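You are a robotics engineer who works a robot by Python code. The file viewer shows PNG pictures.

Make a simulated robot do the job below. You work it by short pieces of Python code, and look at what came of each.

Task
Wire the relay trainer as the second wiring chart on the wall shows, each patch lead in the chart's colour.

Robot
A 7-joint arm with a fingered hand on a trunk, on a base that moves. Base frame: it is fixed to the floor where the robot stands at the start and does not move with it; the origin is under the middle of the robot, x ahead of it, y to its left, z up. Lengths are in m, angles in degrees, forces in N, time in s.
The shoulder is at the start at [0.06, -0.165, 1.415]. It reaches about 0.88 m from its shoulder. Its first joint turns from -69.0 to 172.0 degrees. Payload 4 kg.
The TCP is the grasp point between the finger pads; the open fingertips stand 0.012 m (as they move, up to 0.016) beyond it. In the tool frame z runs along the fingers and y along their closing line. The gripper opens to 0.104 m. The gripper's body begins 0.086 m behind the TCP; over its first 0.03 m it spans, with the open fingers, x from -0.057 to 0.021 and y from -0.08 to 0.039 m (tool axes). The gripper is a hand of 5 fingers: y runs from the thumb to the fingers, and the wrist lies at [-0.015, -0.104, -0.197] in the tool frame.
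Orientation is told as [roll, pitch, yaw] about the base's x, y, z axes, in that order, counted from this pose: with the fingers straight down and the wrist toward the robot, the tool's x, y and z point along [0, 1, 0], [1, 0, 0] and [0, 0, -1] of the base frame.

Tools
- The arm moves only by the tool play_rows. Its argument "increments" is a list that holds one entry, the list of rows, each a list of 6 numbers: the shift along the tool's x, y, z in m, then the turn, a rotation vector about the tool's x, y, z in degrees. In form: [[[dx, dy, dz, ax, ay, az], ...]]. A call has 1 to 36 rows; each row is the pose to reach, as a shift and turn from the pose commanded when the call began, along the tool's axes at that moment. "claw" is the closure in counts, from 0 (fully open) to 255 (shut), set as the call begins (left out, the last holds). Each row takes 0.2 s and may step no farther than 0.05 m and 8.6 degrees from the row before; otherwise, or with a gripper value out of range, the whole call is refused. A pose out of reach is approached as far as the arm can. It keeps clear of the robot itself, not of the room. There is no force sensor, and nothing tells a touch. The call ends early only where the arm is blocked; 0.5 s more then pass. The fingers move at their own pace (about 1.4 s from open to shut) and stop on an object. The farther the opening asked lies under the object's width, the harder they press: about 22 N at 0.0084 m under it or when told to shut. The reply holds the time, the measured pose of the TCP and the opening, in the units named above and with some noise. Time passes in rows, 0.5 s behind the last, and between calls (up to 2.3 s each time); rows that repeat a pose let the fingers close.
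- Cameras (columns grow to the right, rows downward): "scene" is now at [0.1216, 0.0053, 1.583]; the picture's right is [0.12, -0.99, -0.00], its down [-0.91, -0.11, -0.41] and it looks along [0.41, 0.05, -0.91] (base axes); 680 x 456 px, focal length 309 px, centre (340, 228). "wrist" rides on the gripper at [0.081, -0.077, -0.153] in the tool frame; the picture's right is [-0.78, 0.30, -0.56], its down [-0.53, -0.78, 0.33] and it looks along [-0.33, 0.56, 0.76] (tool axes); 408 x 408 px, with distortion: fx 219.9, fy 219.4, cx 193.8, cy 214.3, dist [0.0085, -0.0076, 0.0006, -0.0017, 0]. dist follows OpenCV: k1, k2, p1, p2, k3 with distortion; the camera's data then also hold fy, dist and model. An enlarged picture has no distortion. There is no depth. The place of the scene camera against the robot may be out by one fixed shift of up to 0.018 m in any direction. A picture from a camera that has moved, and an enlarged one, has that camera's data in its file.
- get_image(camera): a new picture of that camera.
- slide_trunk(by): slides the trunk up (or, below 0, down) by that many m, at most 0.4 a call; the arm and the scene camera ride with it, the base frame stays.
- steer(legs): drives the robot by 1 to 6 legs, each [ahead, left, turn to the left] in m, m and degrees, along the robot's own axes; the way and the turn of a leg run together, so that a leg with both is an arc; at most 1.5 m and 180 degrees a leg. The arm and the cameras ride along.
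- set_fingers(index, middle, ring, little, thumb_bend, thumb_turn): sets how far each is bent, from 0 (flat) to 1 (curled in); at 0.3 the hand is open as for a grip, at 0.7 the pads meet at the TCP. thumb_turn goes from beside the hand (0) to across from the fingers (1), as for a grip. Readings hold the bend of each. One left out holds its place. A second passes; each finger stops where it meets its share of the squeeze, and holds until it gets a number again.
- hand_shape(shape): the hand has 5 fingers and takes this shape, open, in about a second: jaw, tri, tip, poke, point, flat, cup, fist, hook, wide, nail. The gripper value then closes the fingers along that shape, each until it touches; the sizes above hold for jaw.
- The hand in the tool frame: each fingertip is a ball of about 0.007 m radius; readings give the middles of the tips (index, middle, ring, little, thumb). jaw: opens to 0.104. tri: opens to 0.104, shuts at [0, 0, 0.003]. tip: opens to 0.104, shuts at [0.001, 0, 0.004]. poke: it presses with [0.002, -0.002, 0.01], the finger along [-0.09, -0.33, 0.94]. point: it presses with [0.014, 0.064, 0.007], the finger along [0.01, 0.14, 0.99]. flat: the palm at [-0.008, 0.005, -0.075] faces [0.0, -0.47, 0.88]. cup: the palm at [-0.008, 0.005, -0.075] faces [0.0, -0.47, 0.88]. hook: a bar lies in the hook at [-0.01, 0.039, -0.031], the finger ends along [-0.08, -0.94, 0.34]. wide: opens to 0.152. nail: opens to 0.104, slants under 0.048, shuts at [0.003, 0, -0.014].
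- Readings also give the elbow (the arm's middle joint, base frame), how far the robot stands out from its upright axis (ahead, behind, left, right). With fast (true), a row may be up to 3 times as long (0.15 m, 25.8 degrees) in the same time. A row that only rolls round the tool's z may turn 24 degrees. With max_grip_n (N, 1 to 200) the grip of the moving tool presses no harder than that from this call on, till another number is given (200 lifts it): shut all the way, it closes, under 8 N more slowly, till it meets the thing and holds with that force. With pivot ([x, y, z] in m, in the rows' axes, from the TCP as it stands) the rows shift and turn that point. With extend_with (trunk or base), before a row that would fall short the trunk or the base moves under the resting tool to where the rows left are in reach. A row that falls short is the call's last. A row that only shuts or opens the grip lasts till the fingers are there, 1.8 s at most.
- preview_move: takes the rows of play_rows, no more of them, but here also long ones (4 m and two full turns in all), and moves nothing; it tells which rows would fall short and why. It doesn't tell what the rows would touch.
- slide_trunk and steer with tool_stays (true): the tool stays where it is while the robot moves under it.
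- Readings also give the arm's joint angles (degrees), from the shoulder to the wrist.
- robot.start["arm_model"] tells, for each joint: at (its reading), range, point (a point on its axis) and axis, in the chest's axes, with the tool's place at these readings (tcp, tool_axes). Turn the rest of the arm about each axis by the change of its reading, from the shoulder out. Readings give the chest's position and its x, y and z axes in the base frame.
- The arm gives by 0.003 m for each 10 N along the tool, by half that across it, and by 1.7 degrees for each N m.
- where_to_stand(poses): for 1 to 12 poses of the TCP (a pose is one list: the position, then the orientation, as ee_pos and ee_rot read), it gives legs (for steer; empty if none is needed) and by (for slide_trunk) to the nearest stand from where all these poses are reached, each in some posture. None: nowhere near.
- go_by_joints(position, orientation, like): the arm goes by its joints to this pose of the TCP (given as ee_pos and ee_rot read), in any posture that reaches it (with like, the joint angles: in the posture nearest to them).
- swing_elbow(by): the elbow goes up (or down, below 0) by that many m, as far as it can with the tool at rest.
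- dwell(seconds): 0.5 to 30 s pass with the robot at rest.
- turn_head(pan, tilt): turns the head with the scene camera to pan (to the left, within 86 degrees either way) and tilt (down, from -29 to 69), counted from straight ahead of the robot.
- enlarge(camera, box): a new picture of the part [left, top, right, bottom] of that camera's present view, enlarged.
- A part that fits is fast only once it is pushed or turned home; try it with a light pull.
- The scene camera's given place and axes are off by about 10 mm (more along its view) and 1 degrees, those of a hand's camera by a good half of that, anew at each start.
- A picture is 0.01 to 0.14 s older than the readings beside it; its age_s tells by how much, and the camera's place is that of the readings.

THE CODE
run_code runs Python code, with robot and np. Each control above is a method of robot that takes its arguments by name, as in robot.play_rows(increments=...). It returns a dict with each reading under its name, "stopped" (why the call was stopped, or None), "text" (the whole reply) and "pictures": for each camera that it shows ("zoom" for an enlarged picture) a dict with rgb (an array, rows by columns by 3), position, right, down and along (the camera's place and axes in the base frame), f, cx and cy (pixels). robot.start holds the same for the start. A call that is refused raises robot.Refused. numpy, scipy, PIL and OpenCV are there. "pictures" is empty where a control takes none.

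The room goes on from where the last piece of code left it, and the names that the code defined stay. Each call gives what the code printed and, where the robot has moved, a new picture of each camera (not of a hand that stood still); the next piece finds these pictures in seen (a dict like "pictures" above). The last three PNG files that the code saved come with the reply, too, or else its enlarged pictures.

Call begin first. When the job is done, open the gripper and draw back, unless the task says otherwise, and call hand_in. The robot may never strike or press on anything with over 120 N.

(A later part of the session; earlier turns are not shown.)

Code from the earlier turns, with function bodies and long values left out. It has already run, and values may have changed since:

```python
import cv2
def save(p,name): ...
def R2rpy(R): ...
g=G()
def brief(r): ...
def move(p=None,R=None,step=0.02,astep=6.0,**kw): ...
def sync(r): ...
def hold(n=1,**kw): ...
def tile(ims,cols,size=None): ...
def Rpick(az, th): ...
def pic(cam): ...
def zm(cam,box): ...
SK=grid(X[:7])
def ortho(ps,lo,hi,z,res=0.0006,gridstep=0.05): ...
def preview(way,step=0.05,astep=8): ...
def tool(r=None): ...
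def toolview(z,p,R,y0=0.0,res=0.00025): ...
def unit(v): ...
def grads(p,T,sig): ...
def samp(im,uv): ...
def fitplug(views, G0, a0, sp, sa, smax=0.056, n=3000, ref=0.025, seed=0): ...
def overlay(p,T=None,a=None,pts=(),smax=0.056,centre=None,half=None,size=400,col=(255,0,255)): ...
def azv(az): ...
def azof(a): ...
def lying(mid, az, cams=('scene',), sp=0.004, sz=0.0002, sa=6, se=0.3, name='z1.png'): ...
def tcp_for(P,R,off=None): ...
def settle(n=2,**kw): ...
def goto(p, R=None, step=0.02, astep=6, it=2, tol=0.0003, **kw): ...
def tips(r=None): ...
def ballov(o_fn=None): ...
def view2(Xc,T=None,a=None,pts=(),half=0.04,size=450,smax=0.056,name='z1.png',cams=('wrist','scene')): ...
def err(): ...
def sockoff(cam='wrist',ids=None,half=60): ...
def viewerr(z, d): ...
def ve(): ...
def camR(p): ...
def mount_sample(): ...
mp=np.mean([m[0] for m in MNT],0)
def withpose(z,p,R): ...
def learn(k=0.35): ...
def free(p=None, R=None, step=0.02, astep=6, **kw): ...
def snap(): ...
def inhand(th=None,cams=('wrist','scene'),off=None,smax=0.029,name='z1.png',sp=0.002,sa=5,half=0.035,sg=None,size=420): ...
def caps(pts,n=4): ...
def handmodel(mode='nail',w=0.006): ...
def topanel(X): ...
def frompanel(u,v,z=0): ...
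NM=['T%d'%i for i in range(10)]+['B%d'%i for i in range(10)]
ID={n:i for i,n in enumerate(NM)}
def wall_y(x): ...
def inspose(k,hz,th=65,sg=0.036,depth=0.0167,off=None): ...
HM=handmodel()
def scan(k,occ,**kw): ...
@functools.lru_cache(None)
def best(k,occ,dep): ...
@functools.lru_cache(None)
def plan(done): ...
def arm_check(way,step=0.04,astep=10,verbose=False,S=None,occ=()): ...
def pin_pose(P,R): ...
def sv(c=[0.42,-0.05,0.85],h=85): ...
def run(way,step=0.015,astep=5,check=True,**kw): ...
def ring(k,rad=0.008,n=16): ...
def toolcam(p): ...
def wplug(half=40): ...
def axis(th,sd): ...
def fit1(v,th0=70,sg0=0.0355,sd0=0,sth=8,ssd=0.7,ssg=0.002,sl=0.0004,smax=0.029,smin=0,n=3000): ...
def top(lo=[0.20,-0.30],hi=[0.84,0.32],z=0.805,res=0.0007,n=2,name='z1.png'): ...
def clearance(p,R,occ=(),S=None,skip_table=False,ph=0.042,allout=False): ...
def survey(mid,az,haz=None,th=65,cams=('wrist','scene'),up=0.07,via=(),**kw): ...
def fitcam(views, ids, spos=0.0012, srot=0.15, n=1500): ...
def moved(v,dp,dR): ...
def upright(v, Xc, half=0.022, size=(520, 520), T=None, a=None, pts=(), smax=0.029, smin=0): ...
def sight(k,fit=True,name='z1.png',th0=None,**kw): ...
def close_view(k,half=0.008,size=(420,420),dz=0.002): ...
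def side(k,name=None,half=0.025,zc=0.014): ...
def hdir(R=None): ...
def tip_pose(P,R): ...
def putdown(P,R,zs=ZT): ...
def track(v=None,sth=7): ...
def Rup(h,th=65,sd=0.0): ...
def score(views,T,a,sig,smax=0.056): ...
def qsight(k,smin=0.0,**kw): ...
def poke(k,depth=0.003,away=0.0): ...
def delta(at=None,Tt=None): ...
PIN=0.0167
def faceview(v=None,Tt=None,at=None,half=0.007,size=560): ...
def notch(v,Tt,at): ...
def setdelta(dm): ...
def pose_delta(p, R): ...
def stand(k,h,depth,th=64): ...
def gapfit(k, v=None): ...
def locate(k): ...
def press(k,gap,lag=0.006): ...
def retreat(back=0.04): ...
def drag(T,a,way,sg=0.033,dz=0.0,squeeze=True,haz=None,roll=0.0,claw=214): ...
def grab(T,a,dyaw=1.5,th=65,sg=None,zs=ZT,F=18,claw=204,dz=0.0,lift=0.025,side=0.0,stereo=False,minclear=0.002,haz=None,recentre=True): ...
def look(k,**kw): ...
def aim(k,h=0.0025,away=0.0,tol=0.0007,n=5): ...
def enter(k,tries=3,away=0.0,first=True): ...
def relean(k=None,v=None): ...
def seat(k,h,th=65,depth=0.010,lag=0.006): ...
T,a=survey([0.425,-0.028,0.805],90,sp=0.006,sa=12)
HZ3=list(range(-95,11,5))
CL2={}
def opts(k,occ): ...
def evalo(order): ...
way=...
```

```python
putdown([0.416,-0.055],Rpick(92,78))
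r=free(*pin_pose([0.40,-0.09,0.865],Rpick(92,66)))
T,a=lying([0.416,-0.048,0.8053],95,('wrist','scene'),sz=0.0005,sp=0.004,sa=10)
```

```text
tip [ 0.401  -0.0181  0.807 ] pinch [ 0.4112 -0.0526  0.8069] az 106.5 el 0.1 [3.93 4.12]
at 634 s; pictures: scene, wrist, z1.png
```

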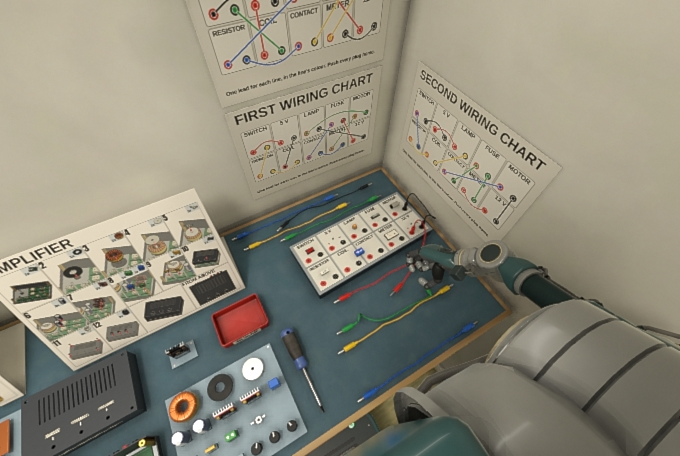

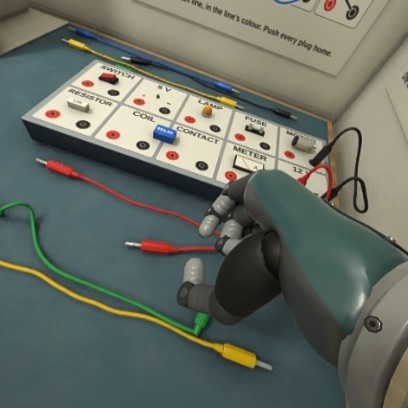

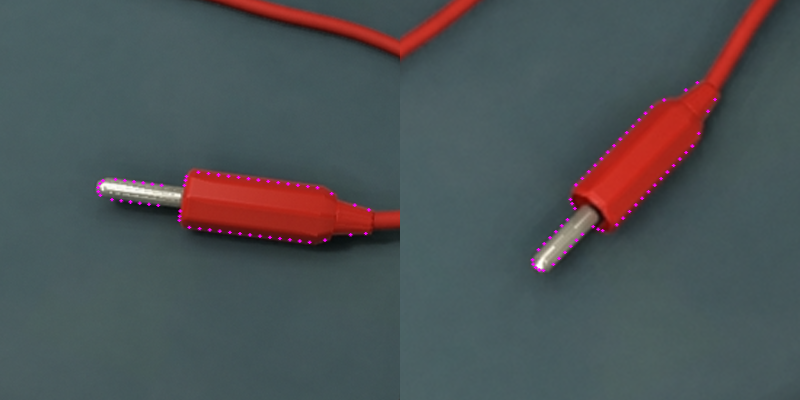

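```python
grab(T,a,th=66,dyaw=3)
def good():
    v=wplug(34); dm,_=notch(v,g.Tt,g.at); f=g.r['fingertips']; print('hold: width',g.r['grip_width'],'tips gap %.4f'%(f[0][1]-f[4][1]),'lean seen',dm,'model %.1f'%delta())
    return g.r['grip_width']>0.002 and (dm is None or dm<12)
if good():
    R=Rup(-85,65,g.sd*0.5)
    way=[pin_pose([0.42,-0.055,0.88],Rpick(100,75)),pin_pose([0.45,-0.05,0.925],Rpick(95,115)),pin_pose([0.47,-0.06,0.925],R),pin_pose(SK[16]+[-0.015,0.01,0.07],R),pin_pose(SK[16]+[0,0,0.056],R)]
    arm_check(way,occ=g.occ); r=run(way,0.01); brief(r); track()
```

```text
clear [('box', 24, 7), ('wall', 50, 69), ('meter', 61, 46), ('B8', 70, 46)]
recentre [1.4 1.2 0. ] az 107.0 [4.21]
down (array([ 0.6, -1.5,  0.8]), array([-0.2,  0.2, -0.1]))
shut (array([ 0.6, -1.1,  0.4]), array([-0.1,  0.1, -0.1])) 0.0071
width 0.0042 [0.0037, 0.0081, -0.013] [0.0029, -0.013, -0.0147]
theta 66.6 side 0.9 sg 0.0364 dy -0.0008 score 4.83 tip [ 0.0351 -0.0014  0.0032]
hold: width 0.0042 tips gap 0.0211 lean seen -3.3480725341130952 model -1.0
ik True q end [ -8.  21. -10.  85. -58. -50.  21.] elbow-wall 0.146 worst (0.039, 'meter', 0, array([ 0.524, -0.111,  0.887]))
t 652.7 pos [0.525, -0.1113, 0.8871] rot [-64.9, 0.4, 5.1] w 0.0037 q [-8.7, 18.3, -6.8, 85.1, -59.4, -47.9, 18.5] elb [0.1041, 0.0334, 1.0891] stop None
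theta 69.7 side 1.1 sg 0.0368 dy -0.0010 score 4.42 tip [ 0.0362 -0.0015  0.0015]
at 653 s; pictures: scene, wrist, z1.png
```

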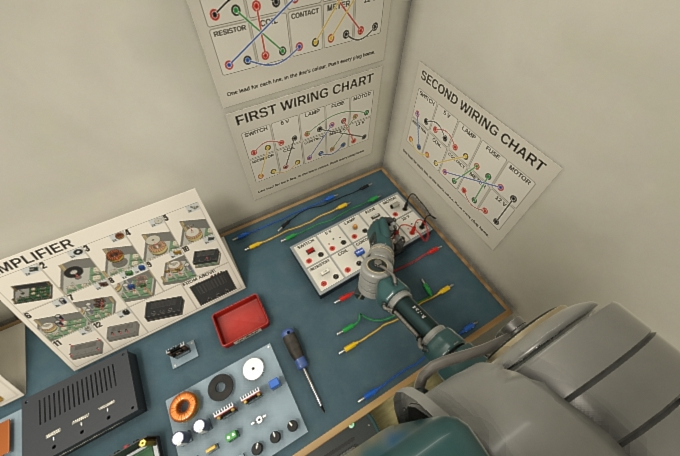

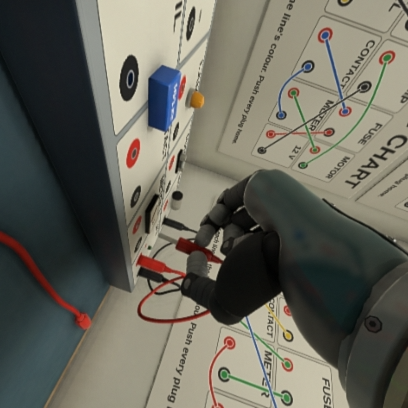

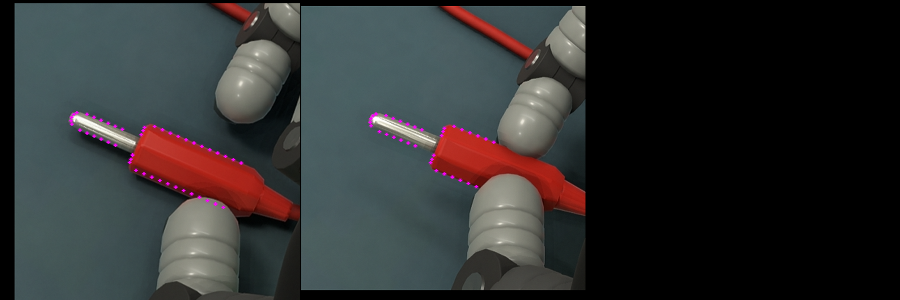

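```python
ok=enter('B6',3); save(tile(g.ims,len(g.ims)),'z2.png')
if ok: seat('B6',-85)
```

```text
B6 tip: away -0.1 right 1.5 up 19.2 | th 69.8 sg 36.7 | tilt away -4.2 right -2.8 | lag -0.2 |  4.37
     lean: model 1.8 seen 0.9 -> th 69.0 sd 1.4 away 0.4
  B6 tip: away 0.6 right 0.5 up 7.9 | th 69.1 sg 36.8 | tilt away -3.3 right -2.8 | lag -0.3 |  4.41
     lean: model 0.9 seen 1.2 -> th 69.3 sd 1.3 away 0.4
  B6 tip: away 2.6 right 0.6 up 2.1 | th 65.3 sg 36.5 | tilt away 0.6 right -2.3 | lag -0.9 |  4.05
     lean: model -2.9 seen 1.1 -> th 68.8 sd 1.0 away 0.2
  B6 tip: away -0.8 right 0.0 up -2.9 | th 69.5 sg 36.6 | tilt away -3.8 right -2.9 | lag -0.8 |  5.11
IN
     lean: model 1.5 seen 0.6 -> th 68.8 sd 1.6 away -0.3
  clear [('meter', 15, 0), ('box', 23, 0), ('relay', 26, 11), ('table', 37, 75)]
  B6 tip: away 0.2 right -0.0 up -3.6 | th 65.0 sg 36.4 | tilt away 0.1 right -0.0 | lag -0.1 |  5.26
  B6 tip: away -0.6 right -0.1 up -8.5 | th 65.7 sg 34.5 | tilt away -1.0 right 0.7 | lag 0.3 |  5.58
  gap 8.2
  press start offset [ 0.2  0.4 -0.3]
  pressed (array([2.3, 0.7, 6.4]), array([-0.1, -0.5, -0.1]))
at 673 s; pictures: scene, wrist, z2.png, z1.png
```

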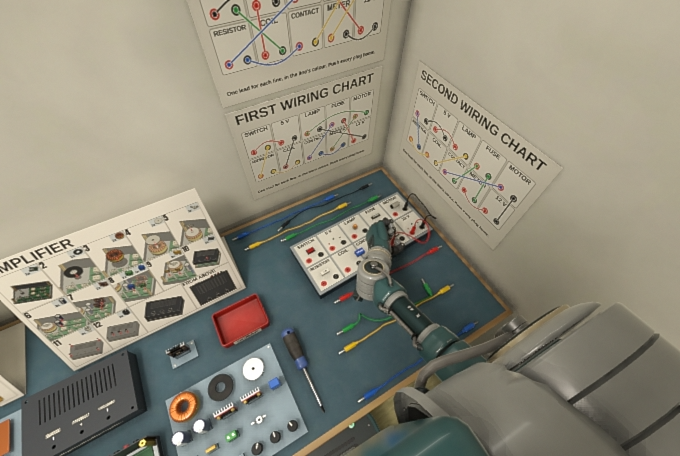

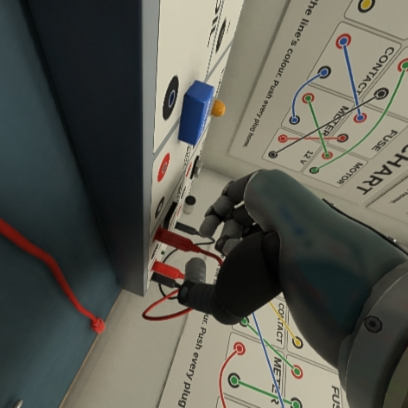

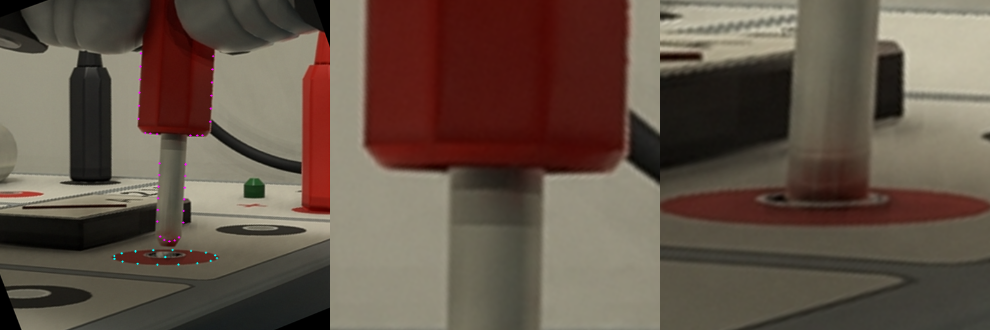

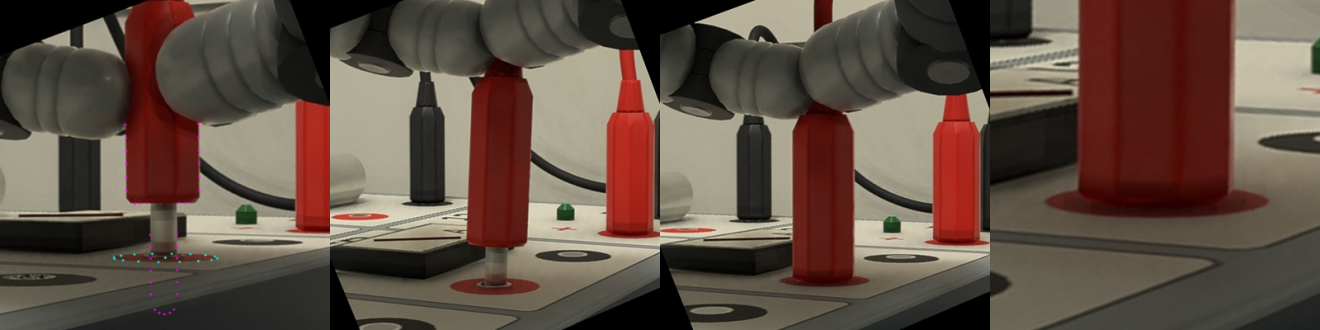

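```python
retreat()
way=[pin_pose([0.42,0.03,0.95],Rpick(90,100)),pin_pose([0.32,0.09,0.90],Rpick(90,70))]; arm_check(way,occ=g.occ); run(way,0.025)
top([0.44,-0.30],[0.72,0.02],z=0.86,res=0.0005,n=1,name='z2.png')
T,a=survey([0.226,0.155,0.8053],91,cams=('wrist',),sz=0.0001)
```

```text
ik True q end [-47.  25.   8. 117.  48. -33.  -4.] elbow-wall 0.286 worst (0.0847, 'relay', 2, array([ 0.504, -0.03 ,  0.934]))
ik True q end [-62.  41.  -7. 113.  69.  -2. -17.] elbow-wall 0.212 worst (0.0661, 'table', 0, array([0.202, 0.113, 0.861]))
t 684.6 pos [0.2024, 0.1128, 0.8617] rot [25.0, 0.0, 0.9] w 0.0207 q [-62.5, 39.1, -5.9, 113.1, 65.3, -3.3, -14.2] elb [-0.0976, -0.0729, 1.2717] stop None
tip [0.2264 0.1876 0.8053] pinch [0.2275 0.1516 0.8053] az 91.9 el 0.0 [3.03]
at 685 s; pictures: scene, wrist, z2.png, z1.png
```

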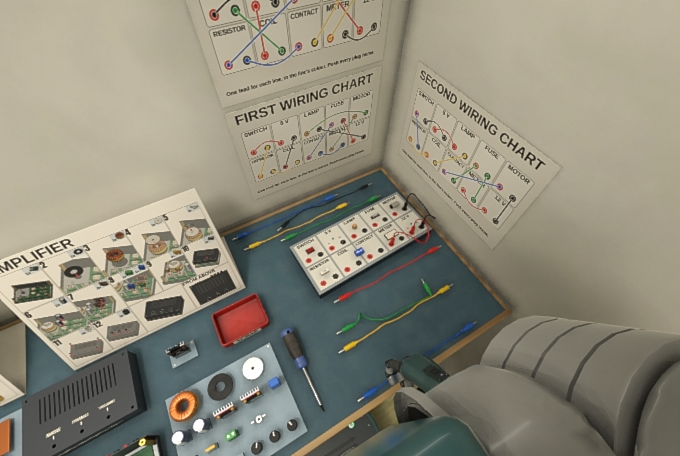

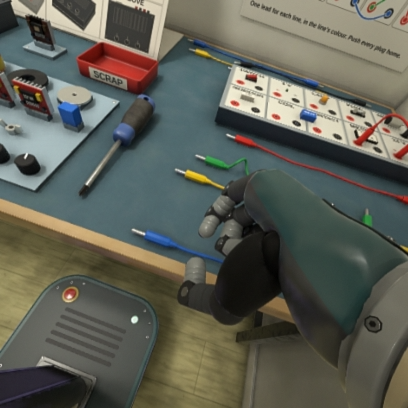

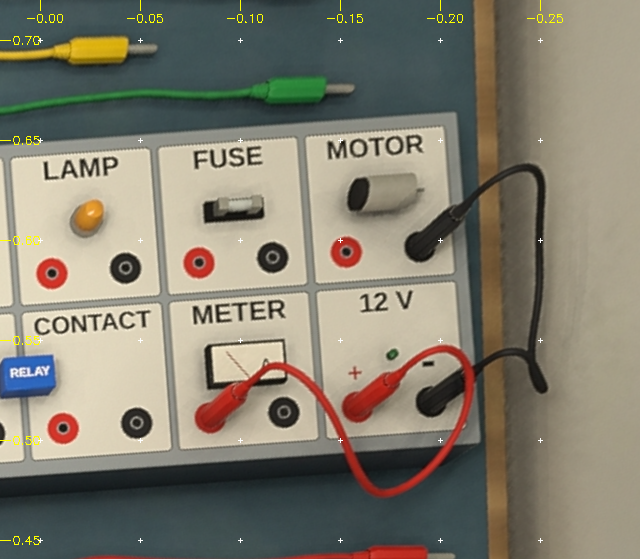

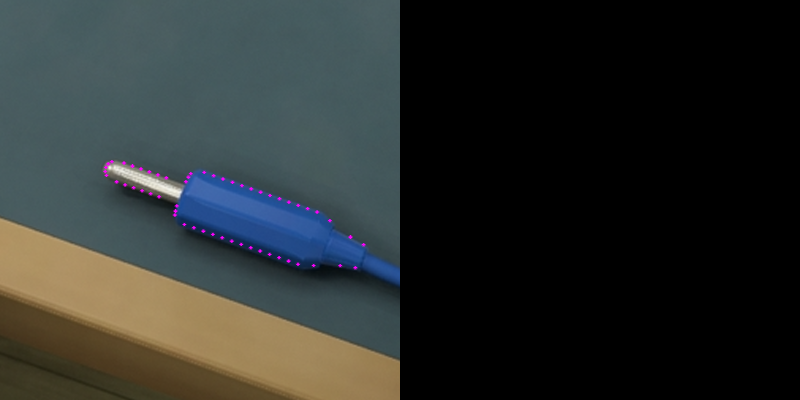

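```python
grab(T,a,dyaw=3)
if good():
    R=Rup(-60,65,g.sd*0.5)
    way=[pin_pose([0.26,0.11,0.90],Rpick(92,75)),pin_pose([0.31,0.02,1.0],Rpick(90,115)),pin_pose([0.33,-0.02,1.06],R),pin_pose([0.38,0.0,1.065],R),pin_pose([0.41,0.025,1.05],R)]
    arm_check(way,occ=g.occ); r=run(way,0.012); brief(r)
    r=robot.dwell(seconds=5); g.r=r
    way=[pin_pose([0.41,0.015,1.01],R),pin_pose([0.41,-0.025,0.985],R),pin_pose([0.41,-0.075,0.955],R),pin_pose([0.412,-0.13,0.925],R)]
    r=run(way,0.008); ims=[]; sv([0.42,-0.03,0.83],60); brief(r); track()
    save(tile(ims,1),'z2.png')
```

```text
clear [('driver', 110, 7), ('parts', 146, 0), ('box', 193, 7), ('scrap', 237, 7)]
recentre [ 1.8 -0.3  0. ] az 92.6 [3.49]
down (array([-2. , -0. ,  0.1]), array([ 0.2, -0.2, -0. ]))
shut (array([-0.1, -1.3,  0.6]), array([ 0. , -0.1,  0.1])) 0.0064
width 0.0048 [0.0042, 0.0079, -0.0129] [0.0021, -0.0136, -0.0151]
theta 64.9 side -1.9 sg 0.0354 dy 0.0011 score 3.51 tip [ 0.0337 -0.0012  0.0037]
hold: width 0.0048 tips gap 0.0215 lean seen -4.996228269018457 model -1.0
ik False q end [-42.   4.   4. 134. -36. -29. -29.] elbow-wall 0.287 worst (0.0459, 'table', 0, array([0.24 , 0.14 , 0.841]))
t 705.9 pos [0.4165, 0.0146, 1.0458] rot [-65.2, -0.9, 30.1] w 0.0044 q [-42.4, 13.7, -1.1, 134.2, -45.3, -35.6, -14.3] elb [-0.0777, 0.0591, 1.1546] stop None
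t 717.6 pos [0.4193, -0.1418, 0.9218] rot [-65.2, -0.9, 30.1] w 0.0045 q [-35.5, 14.1, 19.4, 101.8, -51.5, -3.5, 2.3] elb [-0.0423, 0.0498, 1.1331] stop None
theta 74.4 side -1.2 sg 0.0360 dy -0.0001 score 4.33 tip [ 0.0363 -0.002  -0.0016]
at 718 s; pictures: scene, wrist, z1.png, z2.png
```

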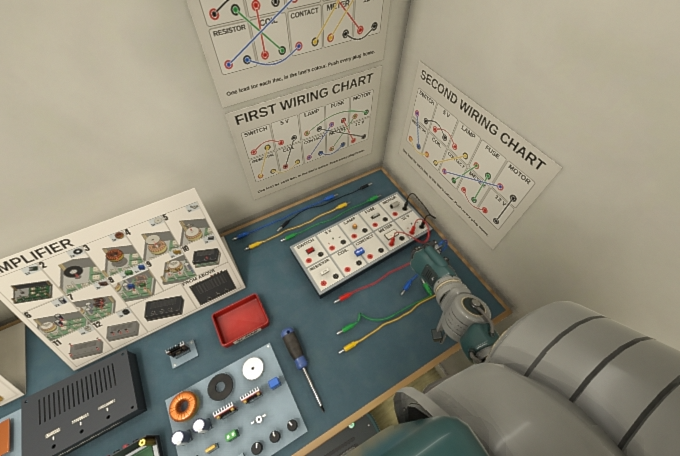

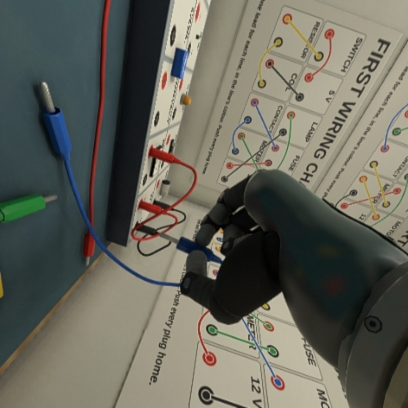

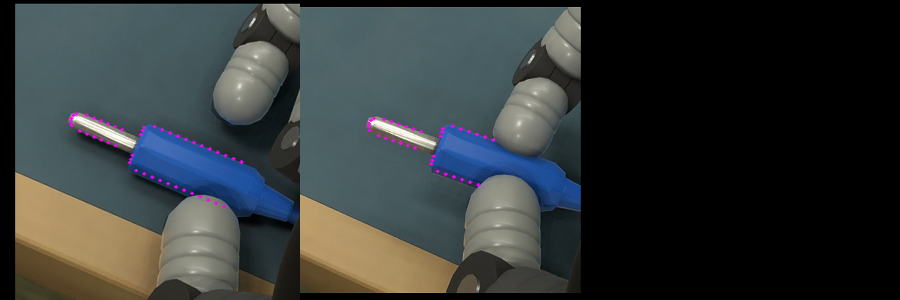

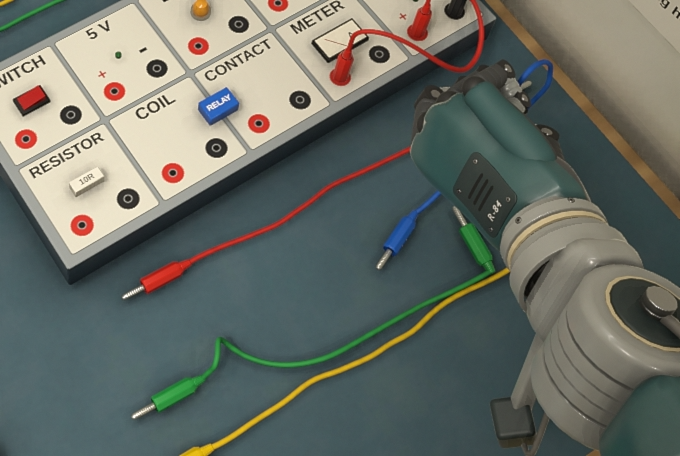

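```python
way=[pin_pose([0.41,-0.09,0.99],R),pin_pose([0.41,-0.06,1.05],R),pin_pose([0.415,0.085,1.05],R)]
r=run(way,0.008); r=robot.dwell(seconds=5); g.r=r
way=[pin_pose([0.415,0.075,1.01],R),pin_pose([0.415,0.035,0.985],R),pin_pose([0.415,-0.015,0.955],R),pin_pose([0.415,-0.07,0.925],R)]
r=run(way,0.008); ims=[]; sv([0.42,-0.0,0.83],60); brief(r)
R=Rup(-32,64,g.sd*0.5)
way=[pin_pose(SK[14]+[-0.04,-0.01,0.075],R),pin_pose(SK[14]+[0,0,0.056],R)]
arm_check(way,occ=g.occ); r=run(way,0.008); sv([0.45,-0.0,0.83],60); brief(r); track()
save(tile(ims,2),'z1.png')
```

```text
t 738.5 pos [0.4225, -0.0817, 0.9201] rot [-65.1, -1.0, 30.0] w 0.0035 q [-37.4, 17.2, 7.4, 106.2, -70.3, -16.7, 21.8] elb [-0.0494, 0.0344, 1.1442] stop None
ik True q end [-20.  16.  11.  89. -79.  19.  19.] elbow-wall 0.319 worst (0.0351, 'relay', 0, array([ 0.529, -0.028,  0.887]))
t 743.2 pos [0.5273, -0.0276, 0.8856] rot [-63.9, -1.2, 57.9] w 0.0038 q [-21.1, 18.9, 8.0, 89.7, -75.6, 15.4, 19.1] elb [0.0352, 0.0251, 1.1067] stop None
theta 79.3 side -1.7 sg 0.0371 dy -0.0003 score 3.86 tip [ 0.0382 -0.0026 -0.0044]
at 743 s; pictures: scene, wrist, z1.png
```

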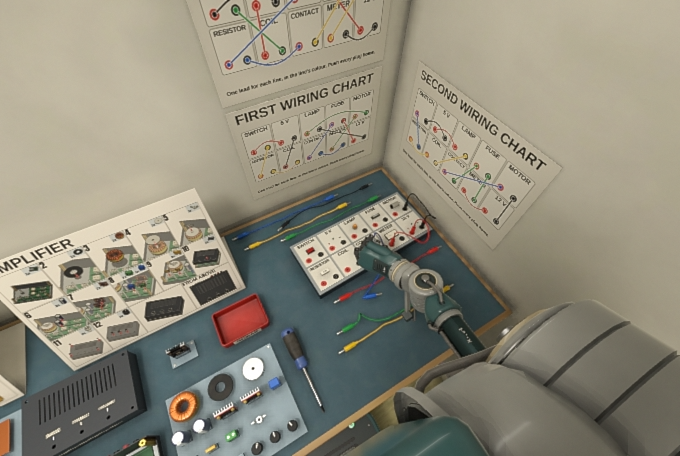

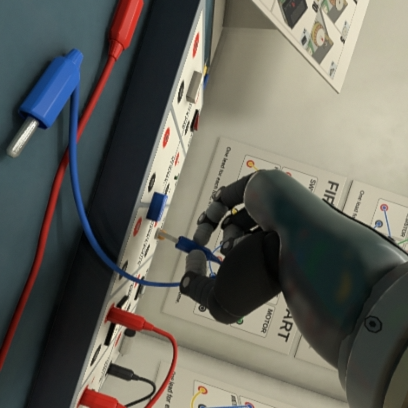

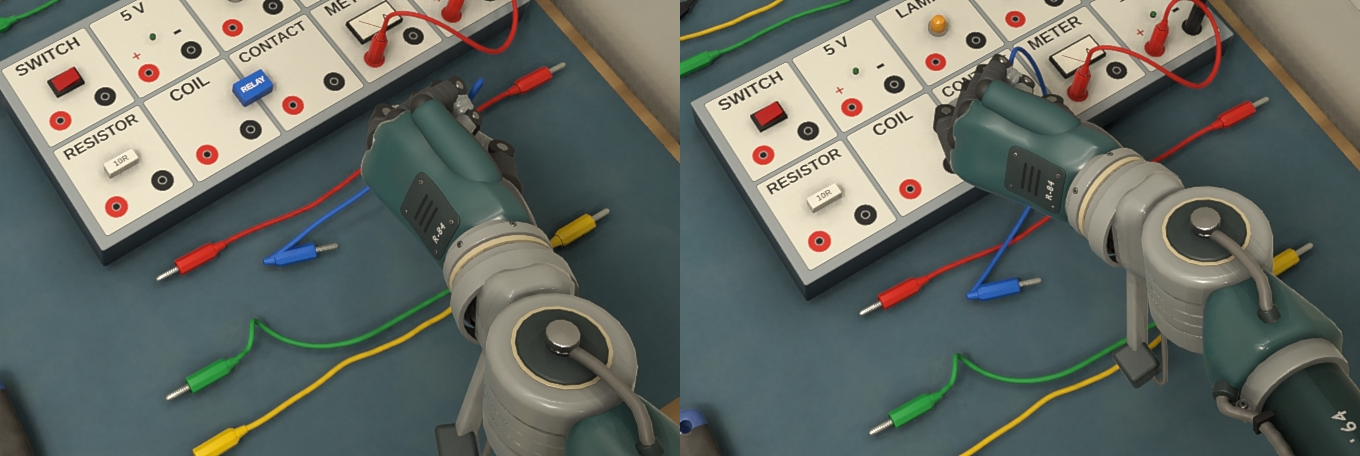

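```python
R1=Rup(-60,65,g.sd*0.5)
way=[pin_pose([0.46,-0.04,0.915],R1),pin_pose([0.40,-0.11,0.91],R1)]
arm_check(way,occ=g.occ); r=run(way,0.008); ims=[]; sv([0.42,-0.0,0.83],45)
r=run([pin_pose([0.39,-0.15,0.905],R1)],0.006); sv([0.42,-0.0,0.83],45)
save(tile(ims,2),'z1.png')
```

```text
ik True q end [-40.  28.   4. 101. -83. -22.  46.] elbow-wall 0.269 worst (0.049, 'relay', 3, array([ 0.508, -0.036,  0.895]))
at 751 s; pictures: scene, wrist, z1.png
```

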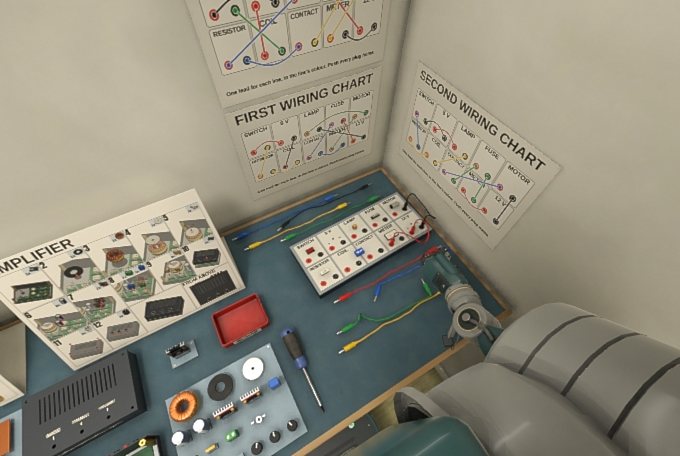

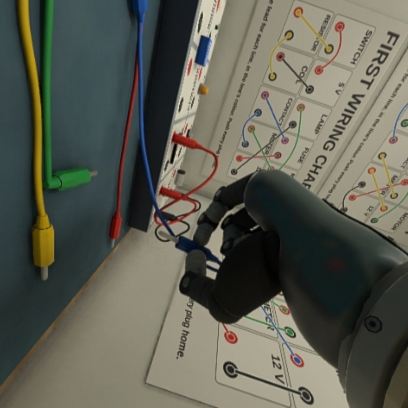

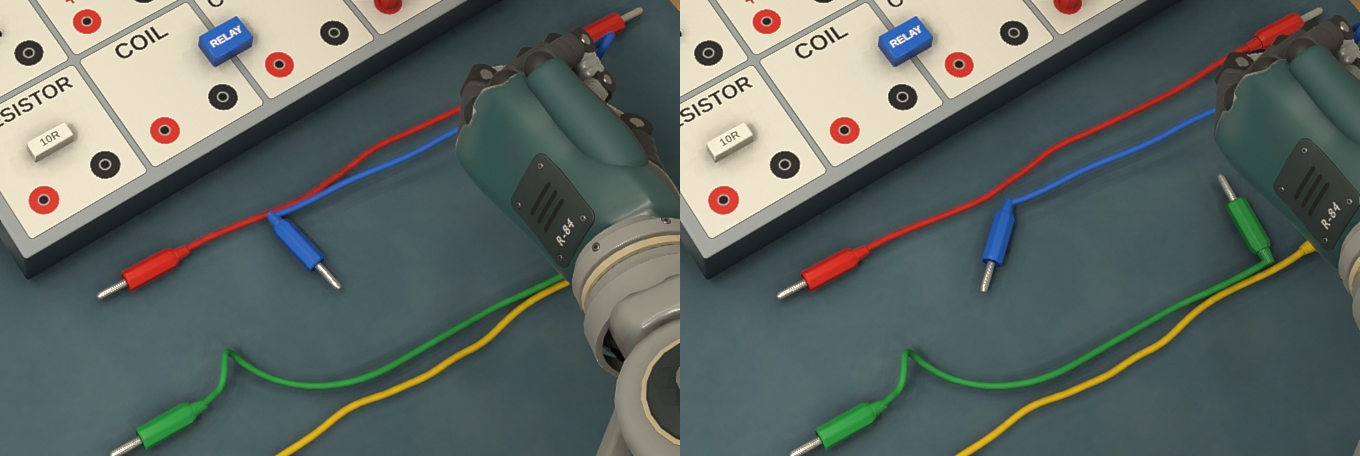

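```python
ims=[]
way=[pin_pose([0.34,-0.145,0.905],R1),pin_pose([0.33,-0.165,0.905],R1)]
arm_check(way,occ=g.occ); r=run(way,0.006); sv([0.42,-0.0,0.83],45)
R=Rup(-32,64,g.sd*0.5)
way=[pin_pose([0.40,-0.10,0.93],R1),pin_pose(SK[14]+[-0.04,-0.01,0.08],R),pin_pose(SK[14]+[0,0,0.056],R)]
arm_check(way,occ=g.occ); r=run(way,0.008); sv([0.45,-0.0,0.83],45); brief(r); track()
save(tile(ims,2),'z1.png')
```

```text
ik True q end [ -50.   36.    6.   97. -103.  -27.   76.] elbow-wall 0.230 worst (0.0713, 'table', 75, array([ 0.373, -0.16 ,  0.902]))
ik True q end [ -18.   43.  -20.   89. -110.  -14.   76.] elbow-wall 0.185 worst (0.0351, 'relay', 0, array([ 0.529, -0.028,  0.887]))
t 762.1 pos [0.5294, -0.0286, 0.886] rot [-63.9, -0.9, 57.8] w 0.0038 q [-17.9, 43.2, -20.3, 89.7, -106.8, -13.8, 73.9] elb [0.0692, -0.0881, 1.1634] stop None
theta 80.7 side -2.0 sg 0.0373 dy -0.0003 score 3.92 tip [ 0.0385 -0.0028 -0.0053]
at 762 s; pictures: scene, wrist, z1.png
```

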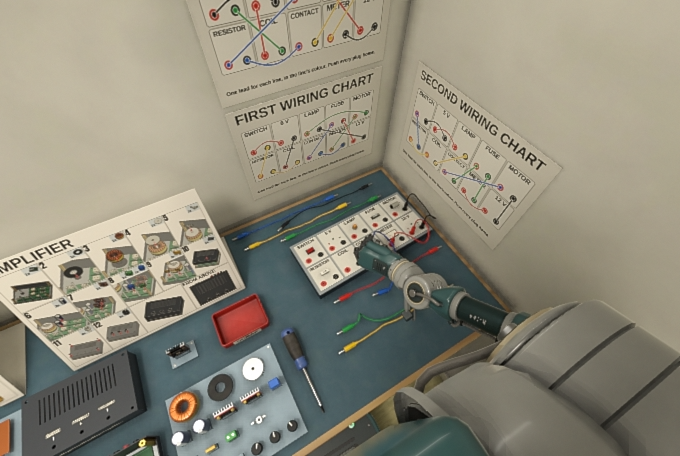

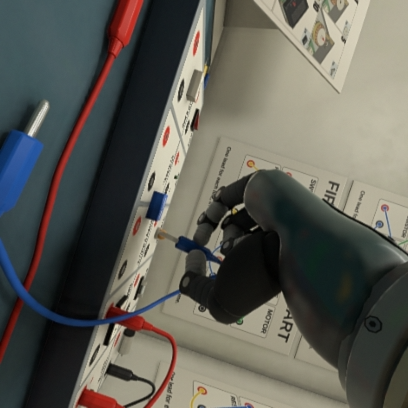

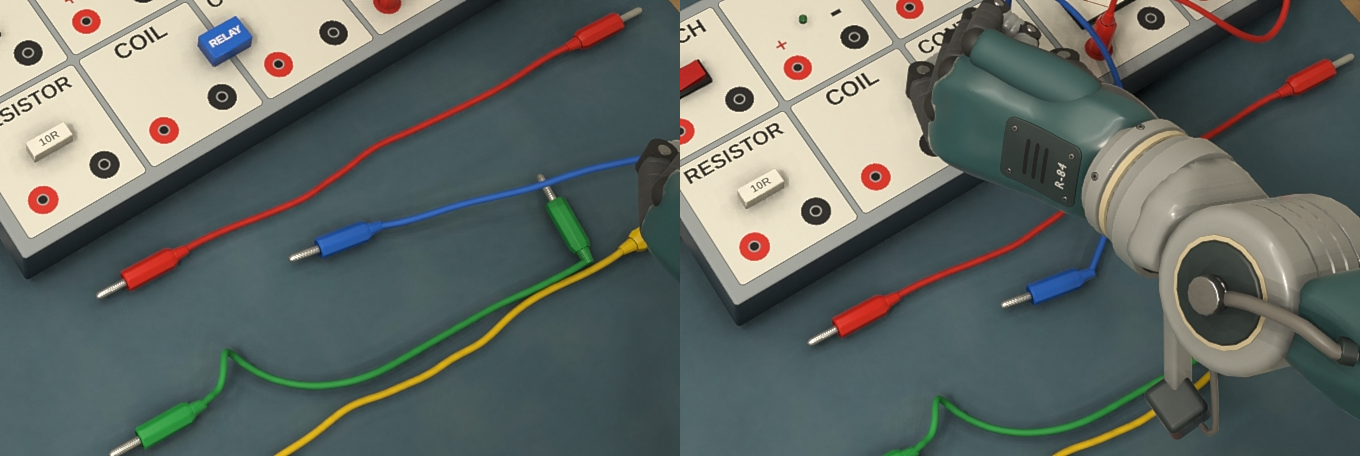

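```python
ok=enter('B4',3); save(tile(g.ims,len(g.ims)),'z2.png')
if ok: seat('B4',-32,th=64)
```

```text
B4 tip: away -6.3 right -0.8 up 19.7 | th 80.0 sg 37.3 | tilt away -14.7 right -6.4 | lag -0.1 |  3.94
     lean: model 12.1 seen 11.1 -> th 79.1 sd -1.2 away -5.6
  B4 tip: away 1.5 right -0.7 up 7.5 | th 78.5 sg 37.3 | tilt away -13.0 right -6.4 | lag -0.5 |  4.28
     lean: model 10.3 seen 11.9 -> th 80.0 sd -1.7 away 0.4
  B4 tip: away 0.6 right -0.4 up 2.4 | th 78.9 sg 37.3 | tilt away -13.4 right -6.4 | lag -0.6 |  4.25
     lean: model 10.9 seen 11.9 -> th 79.8 sd -1.6 away -0.1
  B4 tip: away -1.5 right -0.0 up -2.2 | th 81.4 sg 37.2 | tilt away -15.8 right -7.3 | lag -0.6 |  4.77
IN
     lean: model 13.4 seen 12.9 -> th 81.0 sd -1.3 away -1.2
  clear [('relay', 15, 3), ('box', 24, 12), ('table', 36, 75), ('B6', 45, 15)]
  B4 tip: away -1.1 right -0.2 up -3.1 | th 66.4 sg 36.9 | tilt away -2.5 right -0.7 | lag 0.5 |  4.66
  B4 tip: away -2.6 right -0.3 up -8.9 | th 66.8 sg 35.0 | tilt away -3.0 right -0.6 | lag 0.4 |  5.11
  gap 7.8
  press start offset [ 0.8  0.1 -0.6]
  pressed (array([2.9, 1.3, 7.9]), array([ 0.3, -0.4, -0.1]))
at 782 s; pictures: scene, wrist, z2.png, z1.png
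```

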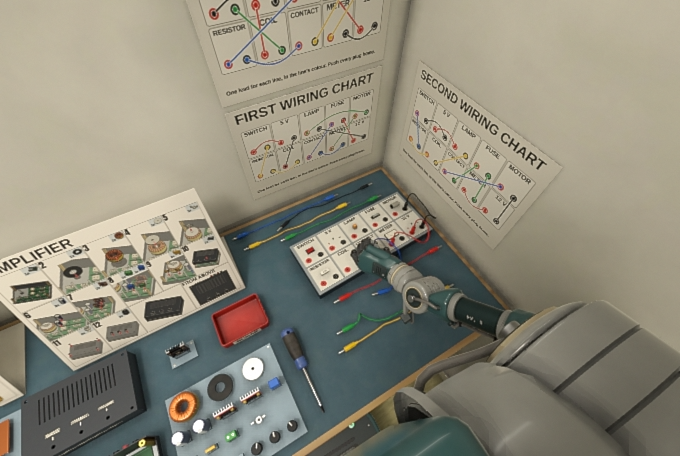

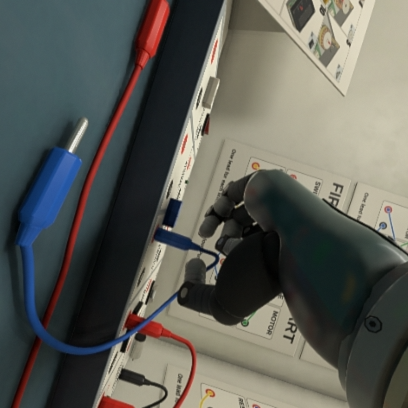

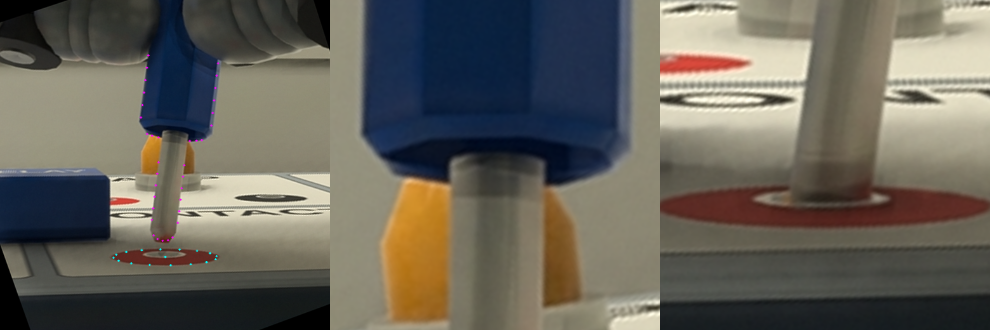

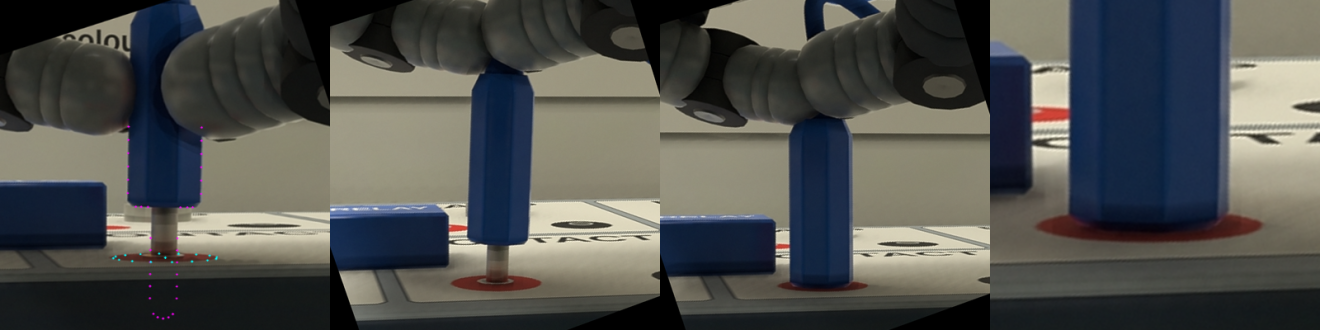

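```python
retreat()
way=[pin_pose([0.43,-0.03,0.95],Rpick(90,100))]; arm_check(way,occ=g.occ); run(way,0.025)
T,a=survey([0.421,-0.003,0.8055],85,sp=0.006,sa=12); save(tile(g.ov,2),'z2.png')
grab(T,a,th=66,dyaw=3); print(good())
```

```text
ik False q end [ -13.   -8.   36.  119. -161.   68.  139.] elbow-wall 0.393 worst (0.0847, 'B4', 0, array([0.463, 0.004, 0.936]))
ik True q end [ -17.    6.   42.   92. -121.   69.  141.] elbow-wall 0.376 worst (0.0663, 'table', 0, array([ 0.393, -0.042,  0.861]))
t 792.4 pos [0.3936, -0.0414, 0.8617] rot [25.1, -0.3, -4.9] w 0.0205 q [-20.6, 10.8, 36.7, 92.6, -117.3, 63.9, 144.6] elb [0.0293, 0.062, 1.0966] stop None
tip [0.4261 0.0255 0.8067] pinch [ 0.4196 -0.0099  0.8067] az 79.5 el 0.1 [3.07 2.96]
clear [('box', 16, 7), ('B4', 34, 7), ('relay', 60, 7), ('B6', 65, 46)]
recentre [ 2.3 -0.9  0. ] az 79.7 [3.58]
down (array([0.6, 0.2, 1.5]), array([-0.2, -0.2, -0.2]))
shut (array([ 0.3, -1.4,  1.2]), array([ 0.2,  0.4, -0.4])) 0.0059
width 0.0034 [0.0033, 0.0075, -0.013] [0.0035, -0.014, -0.0151]
theta 66.5 side 0.3 sg 0.0361 dy -0.0013 score 3.80 tip [ 0.0348 -0.0023  0.0031]
hold: width 0.0034 tips gap 0.0215 lean seen -7.180755781458282 model -0.7
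True
at 802 s; pictures: scene, wrist, z2.png, z1.png
```

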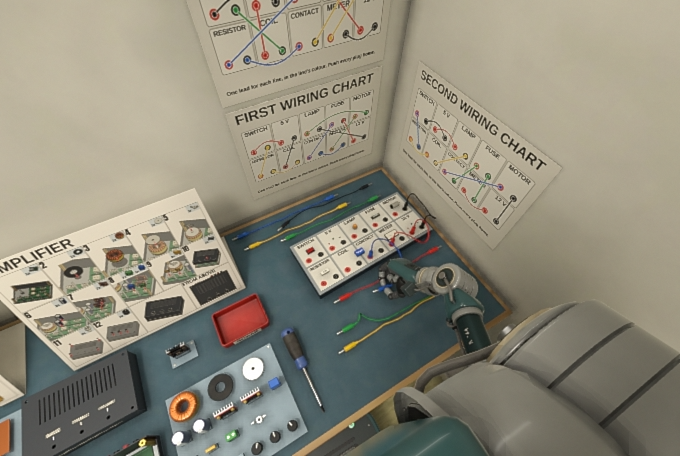

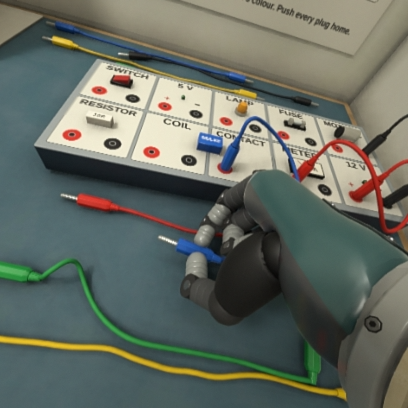

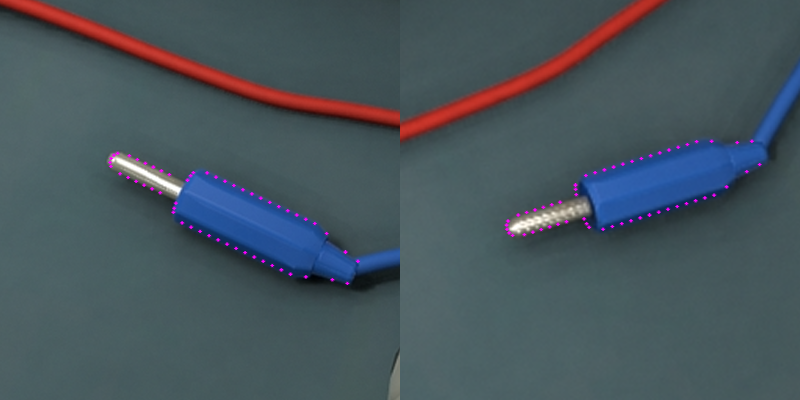

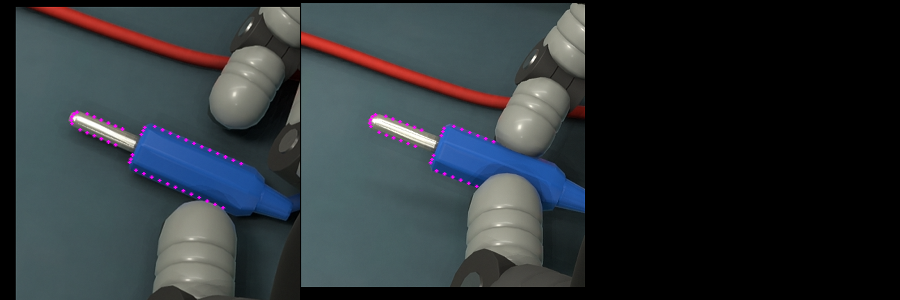

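```python
R=Rup(-58,64,g.sd*0.5)
way=[pin_pose([0.425,0.0,0.89],Rpick(85,75)),pin_pose([0.46,0.03,0.96],Rpick(90,115)),pin_pose([0.54,0.06,0.965],Rup(-75,65)),pin_pose([0.61,0.02,0.96],R),pin_pose([0.615,-0.09,0.935],R)]
arm_check(way,occ=g.occ); r=run(way,0.01); brief(r); track(); ims=[pic('wrist')]
way=[pin_pose(SK[8]+[0,0.03,0.085],R)]
arm_check(way,occ=g.occ); r=run(way,0.006); brief(r); track()
save(tile(ims,1),'z1.png')
```

```text
ik False q end [   4.   -4.   32.   85. -148.   21.   66.] elbow-wall 0.255 worst (0.041, 'B4', 7, array([ 0.425, -0.003,  0.847]))
would fall short: row 6, 7, 8, 9, 10, 11, 12, 13, 14, 15, 16, 17, 18, 19, 20 (row 6: joint 5, 7 at its end (1 is at the shoulder); short by 0.014 m and 7.0 degrees; another posture of the arm reaches the last pose; with extend_with the robot looks for a place from which the rows are in reach)
fingertips at the last pose, as now bent (base frame): [[0.623, -0.086, 0.933], [0.596, -0.061, 0.963], [0.595, -0.063, 0.982], [0.595, -0.064, 0.995], [0.604, -0.096, 0.935]]
Traceback (most recent call last):
  File "code97", line 4, in <module>
    arm_check(way,occ=g.occ); r=run(way,0.01); brief(r); track(); ims=[pic('wrist')]
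                                ~~~^^^^^^^^^^
  File "code40", line 5, in run
    print(t); raise RuntimeError('not in reach')
              ^^^^^^^^^^^^^^^^^^^^^^^^^^^^^^^^^^
RuntimeError: not in reach
at 802 s; pictures: scene, wrist
```

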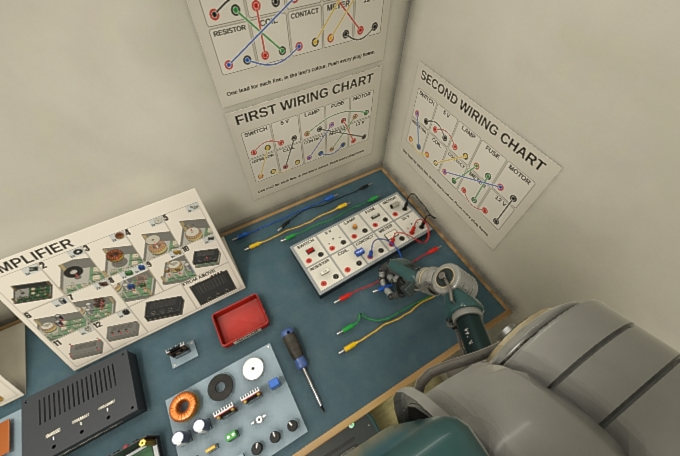

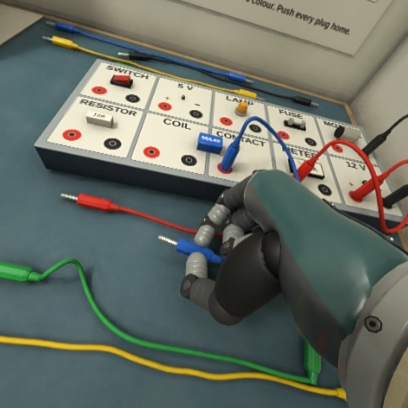

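```python
putdown([0.418,-0.008],g.R)
def normal(P=[0.40,0.06,1.0],force=False):
    R=Rpick(90,85); way=[pin_pose(P,R)]
    q=g.r['joint angles']
    if not force and q[5]<5 and abs(q[4])<110 and abs(q[6])<110: return
    run([(g.p+[0,0,max(0,0.93-g.p[2])],g.R)],0.02)
    p,_=pin_pose(P,R)
    try: run(way,0.025)
    except RuntimeError as e: print('by joints instead')
    r=robot.go_by_joints(position=[float(x) for x in p],orientation=[float(x) for x in R2rpy(R)],like=[-35,25,5,125,20,-55,15]); sync(r); r=hold(2); sync(r); brief(r)
normal()
for i in range(3): free(g.p+[0,0,-0.012])
T,a=survey([0.419,-0.002,0.8055],82,sp=0.004,sa=8); save(tile(g.ov,2),'z2.png')
grab(T,a,th=66,dyaw=3); print(good())
```

```text
t 816.4 pos [0.4003, 0.0571, 0.9849] rot [5.2, 0.0, 0.0] w 0.0205 q [-34.6, 30.8, 9.5, 132.3, 25.8, -59.5, 16.7] elb [-0.0136, -0.0388, 1.1609] stop None
ik True q end [-37.  47.   3.  94.  88. -21. -17.] elbow-wall 0.180 worst (0.0663, 'table', 0, array([ 0.389, -0.04 ,  0.861]))
t 821.4 pos [0.3907, -0.042, 0.8628] rot [24.7, -0.1, -8.1] w 0.0205 q [-37.0, 43.2, 7.0, 95.2, 82.5, -25.2, -15.0] elb [-0.0035, -0.0967, 1.1995] stop None
tip [0.4215 0.0301 0.8064] pinch [ 0.4174 -0.0057  0.8064] az 83.6 el 0.1 [2.87 2.78]
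clear [('box', 16, 7), ('B4', 35, 7), ('relay', 60, 7), ('B6', 63, 46)]
recentre [ 1.1 -0.8  0. ] az 83.7 [3.46]
down (array([ 0.2,  0.2, -0.2]), array([ 0.1, -0.2,  0.2]))
shut (array([ 0.1,  0.4, -0.2]), array([ 0.1, -0.2,  0.2])) 0.0056
width 0.0049 [0.0044, 0.0079, -0.0137] [0.0033, -0.0132, -0.0154]
theta 66.4 side -1.1 sg 0.0355 dy 0.0005 score 3.43 tip [ 0.0342 -0.0013  0.0029]
hold: width 0.0049 tips gap 0.0211 lean seen -4.348320165006332 model -0.0
True
at 831 s; pictures: scene, wrist, z2.png, z1.png
```

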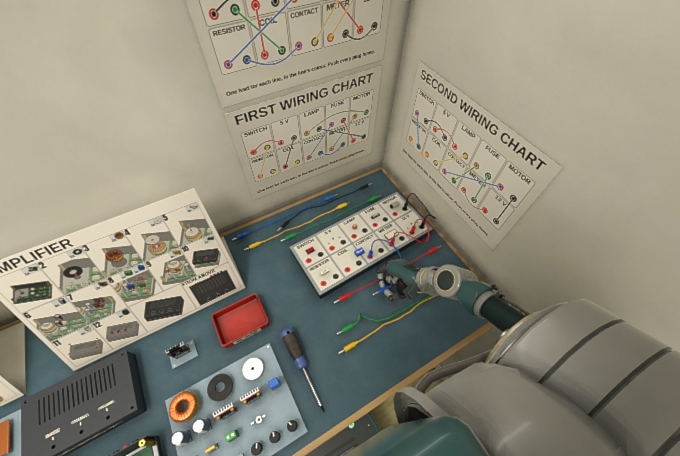

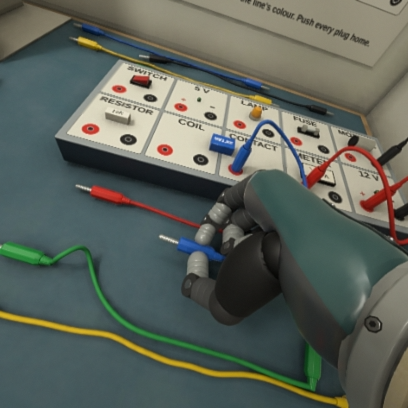

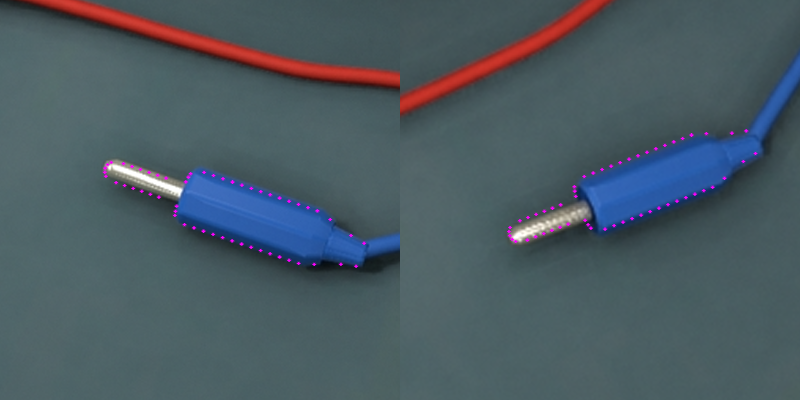

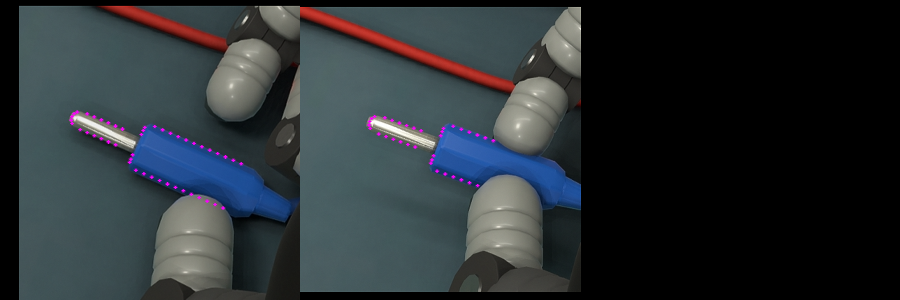

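```python
R=Rup(-58,64,g.sd*0.5)
way=[pin_pose([0.425,0.0,0.89],Rpick(85,75)),pin_pose([0.46,0.03,0.96],Rpick(90,115)),pin_pose([0.54,0.06,0.965],Rup(-75,65)),pin_pose([0.61,0.02,0.96],R),pin_pose([0.615,-0.09,0.935],R)]
arm_check(way,occ=g.occ); r=run(way,0.01); brief(r); track(); ims=[pic('wrist')]
way=[pin_pose(SK[8]+[0,0.03,0.085],R)]
arm_check(way,occ=g.occ); r=run(way,0.006); brief(r); track()
save(tile(ims,1),'z1.png')
```

```text
ik True q end [ -0.  40. -23.  85. -43. -31.  19.] elbow-wall 0.199 worst (0.043, 'B4', 7, array([ 0.423, -0.001,  0.847]))
t 841.6 pos [0.6235, -0.1, 0.9315] rot [-63.8, -0.3, 32.0] w 0.0046 q [-0.5, 38.7, -21.2, 85.5, -41.8, -30.3, 16.1] elb [0.1473, -0.0701, 1.1387] stop None
theta 66.9 side -1.2 sg 0.0359 dy 0.0001 score 3.45 tip [ 0.0347 -0.0018  0.0028]
ik True q end [ -2.  39. -16.  79. -48. -21.  23.] elbow-wall 0.214 worst (0.0555, 'B4', 75, array([ 0.62 , -0.125,  0.924]))
t 844.1 pos [0.6163, -0.1494, 0.916] rot [-63.9, -0.3, 32.0] w 0.0046 q [-1.8, 39.1, -16.2, 78.8, -47.3, -21.8, 21.6] elb [0.1423, -0.0711, 1.1445] stop None
theta 68.1 side -1.2 sg 0.0358 dy 0.0000 score 3.12 tip [ 0.035  -0.0019  0.002 ]
at 844 s; pictures: scene, wrist, z1.png
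```

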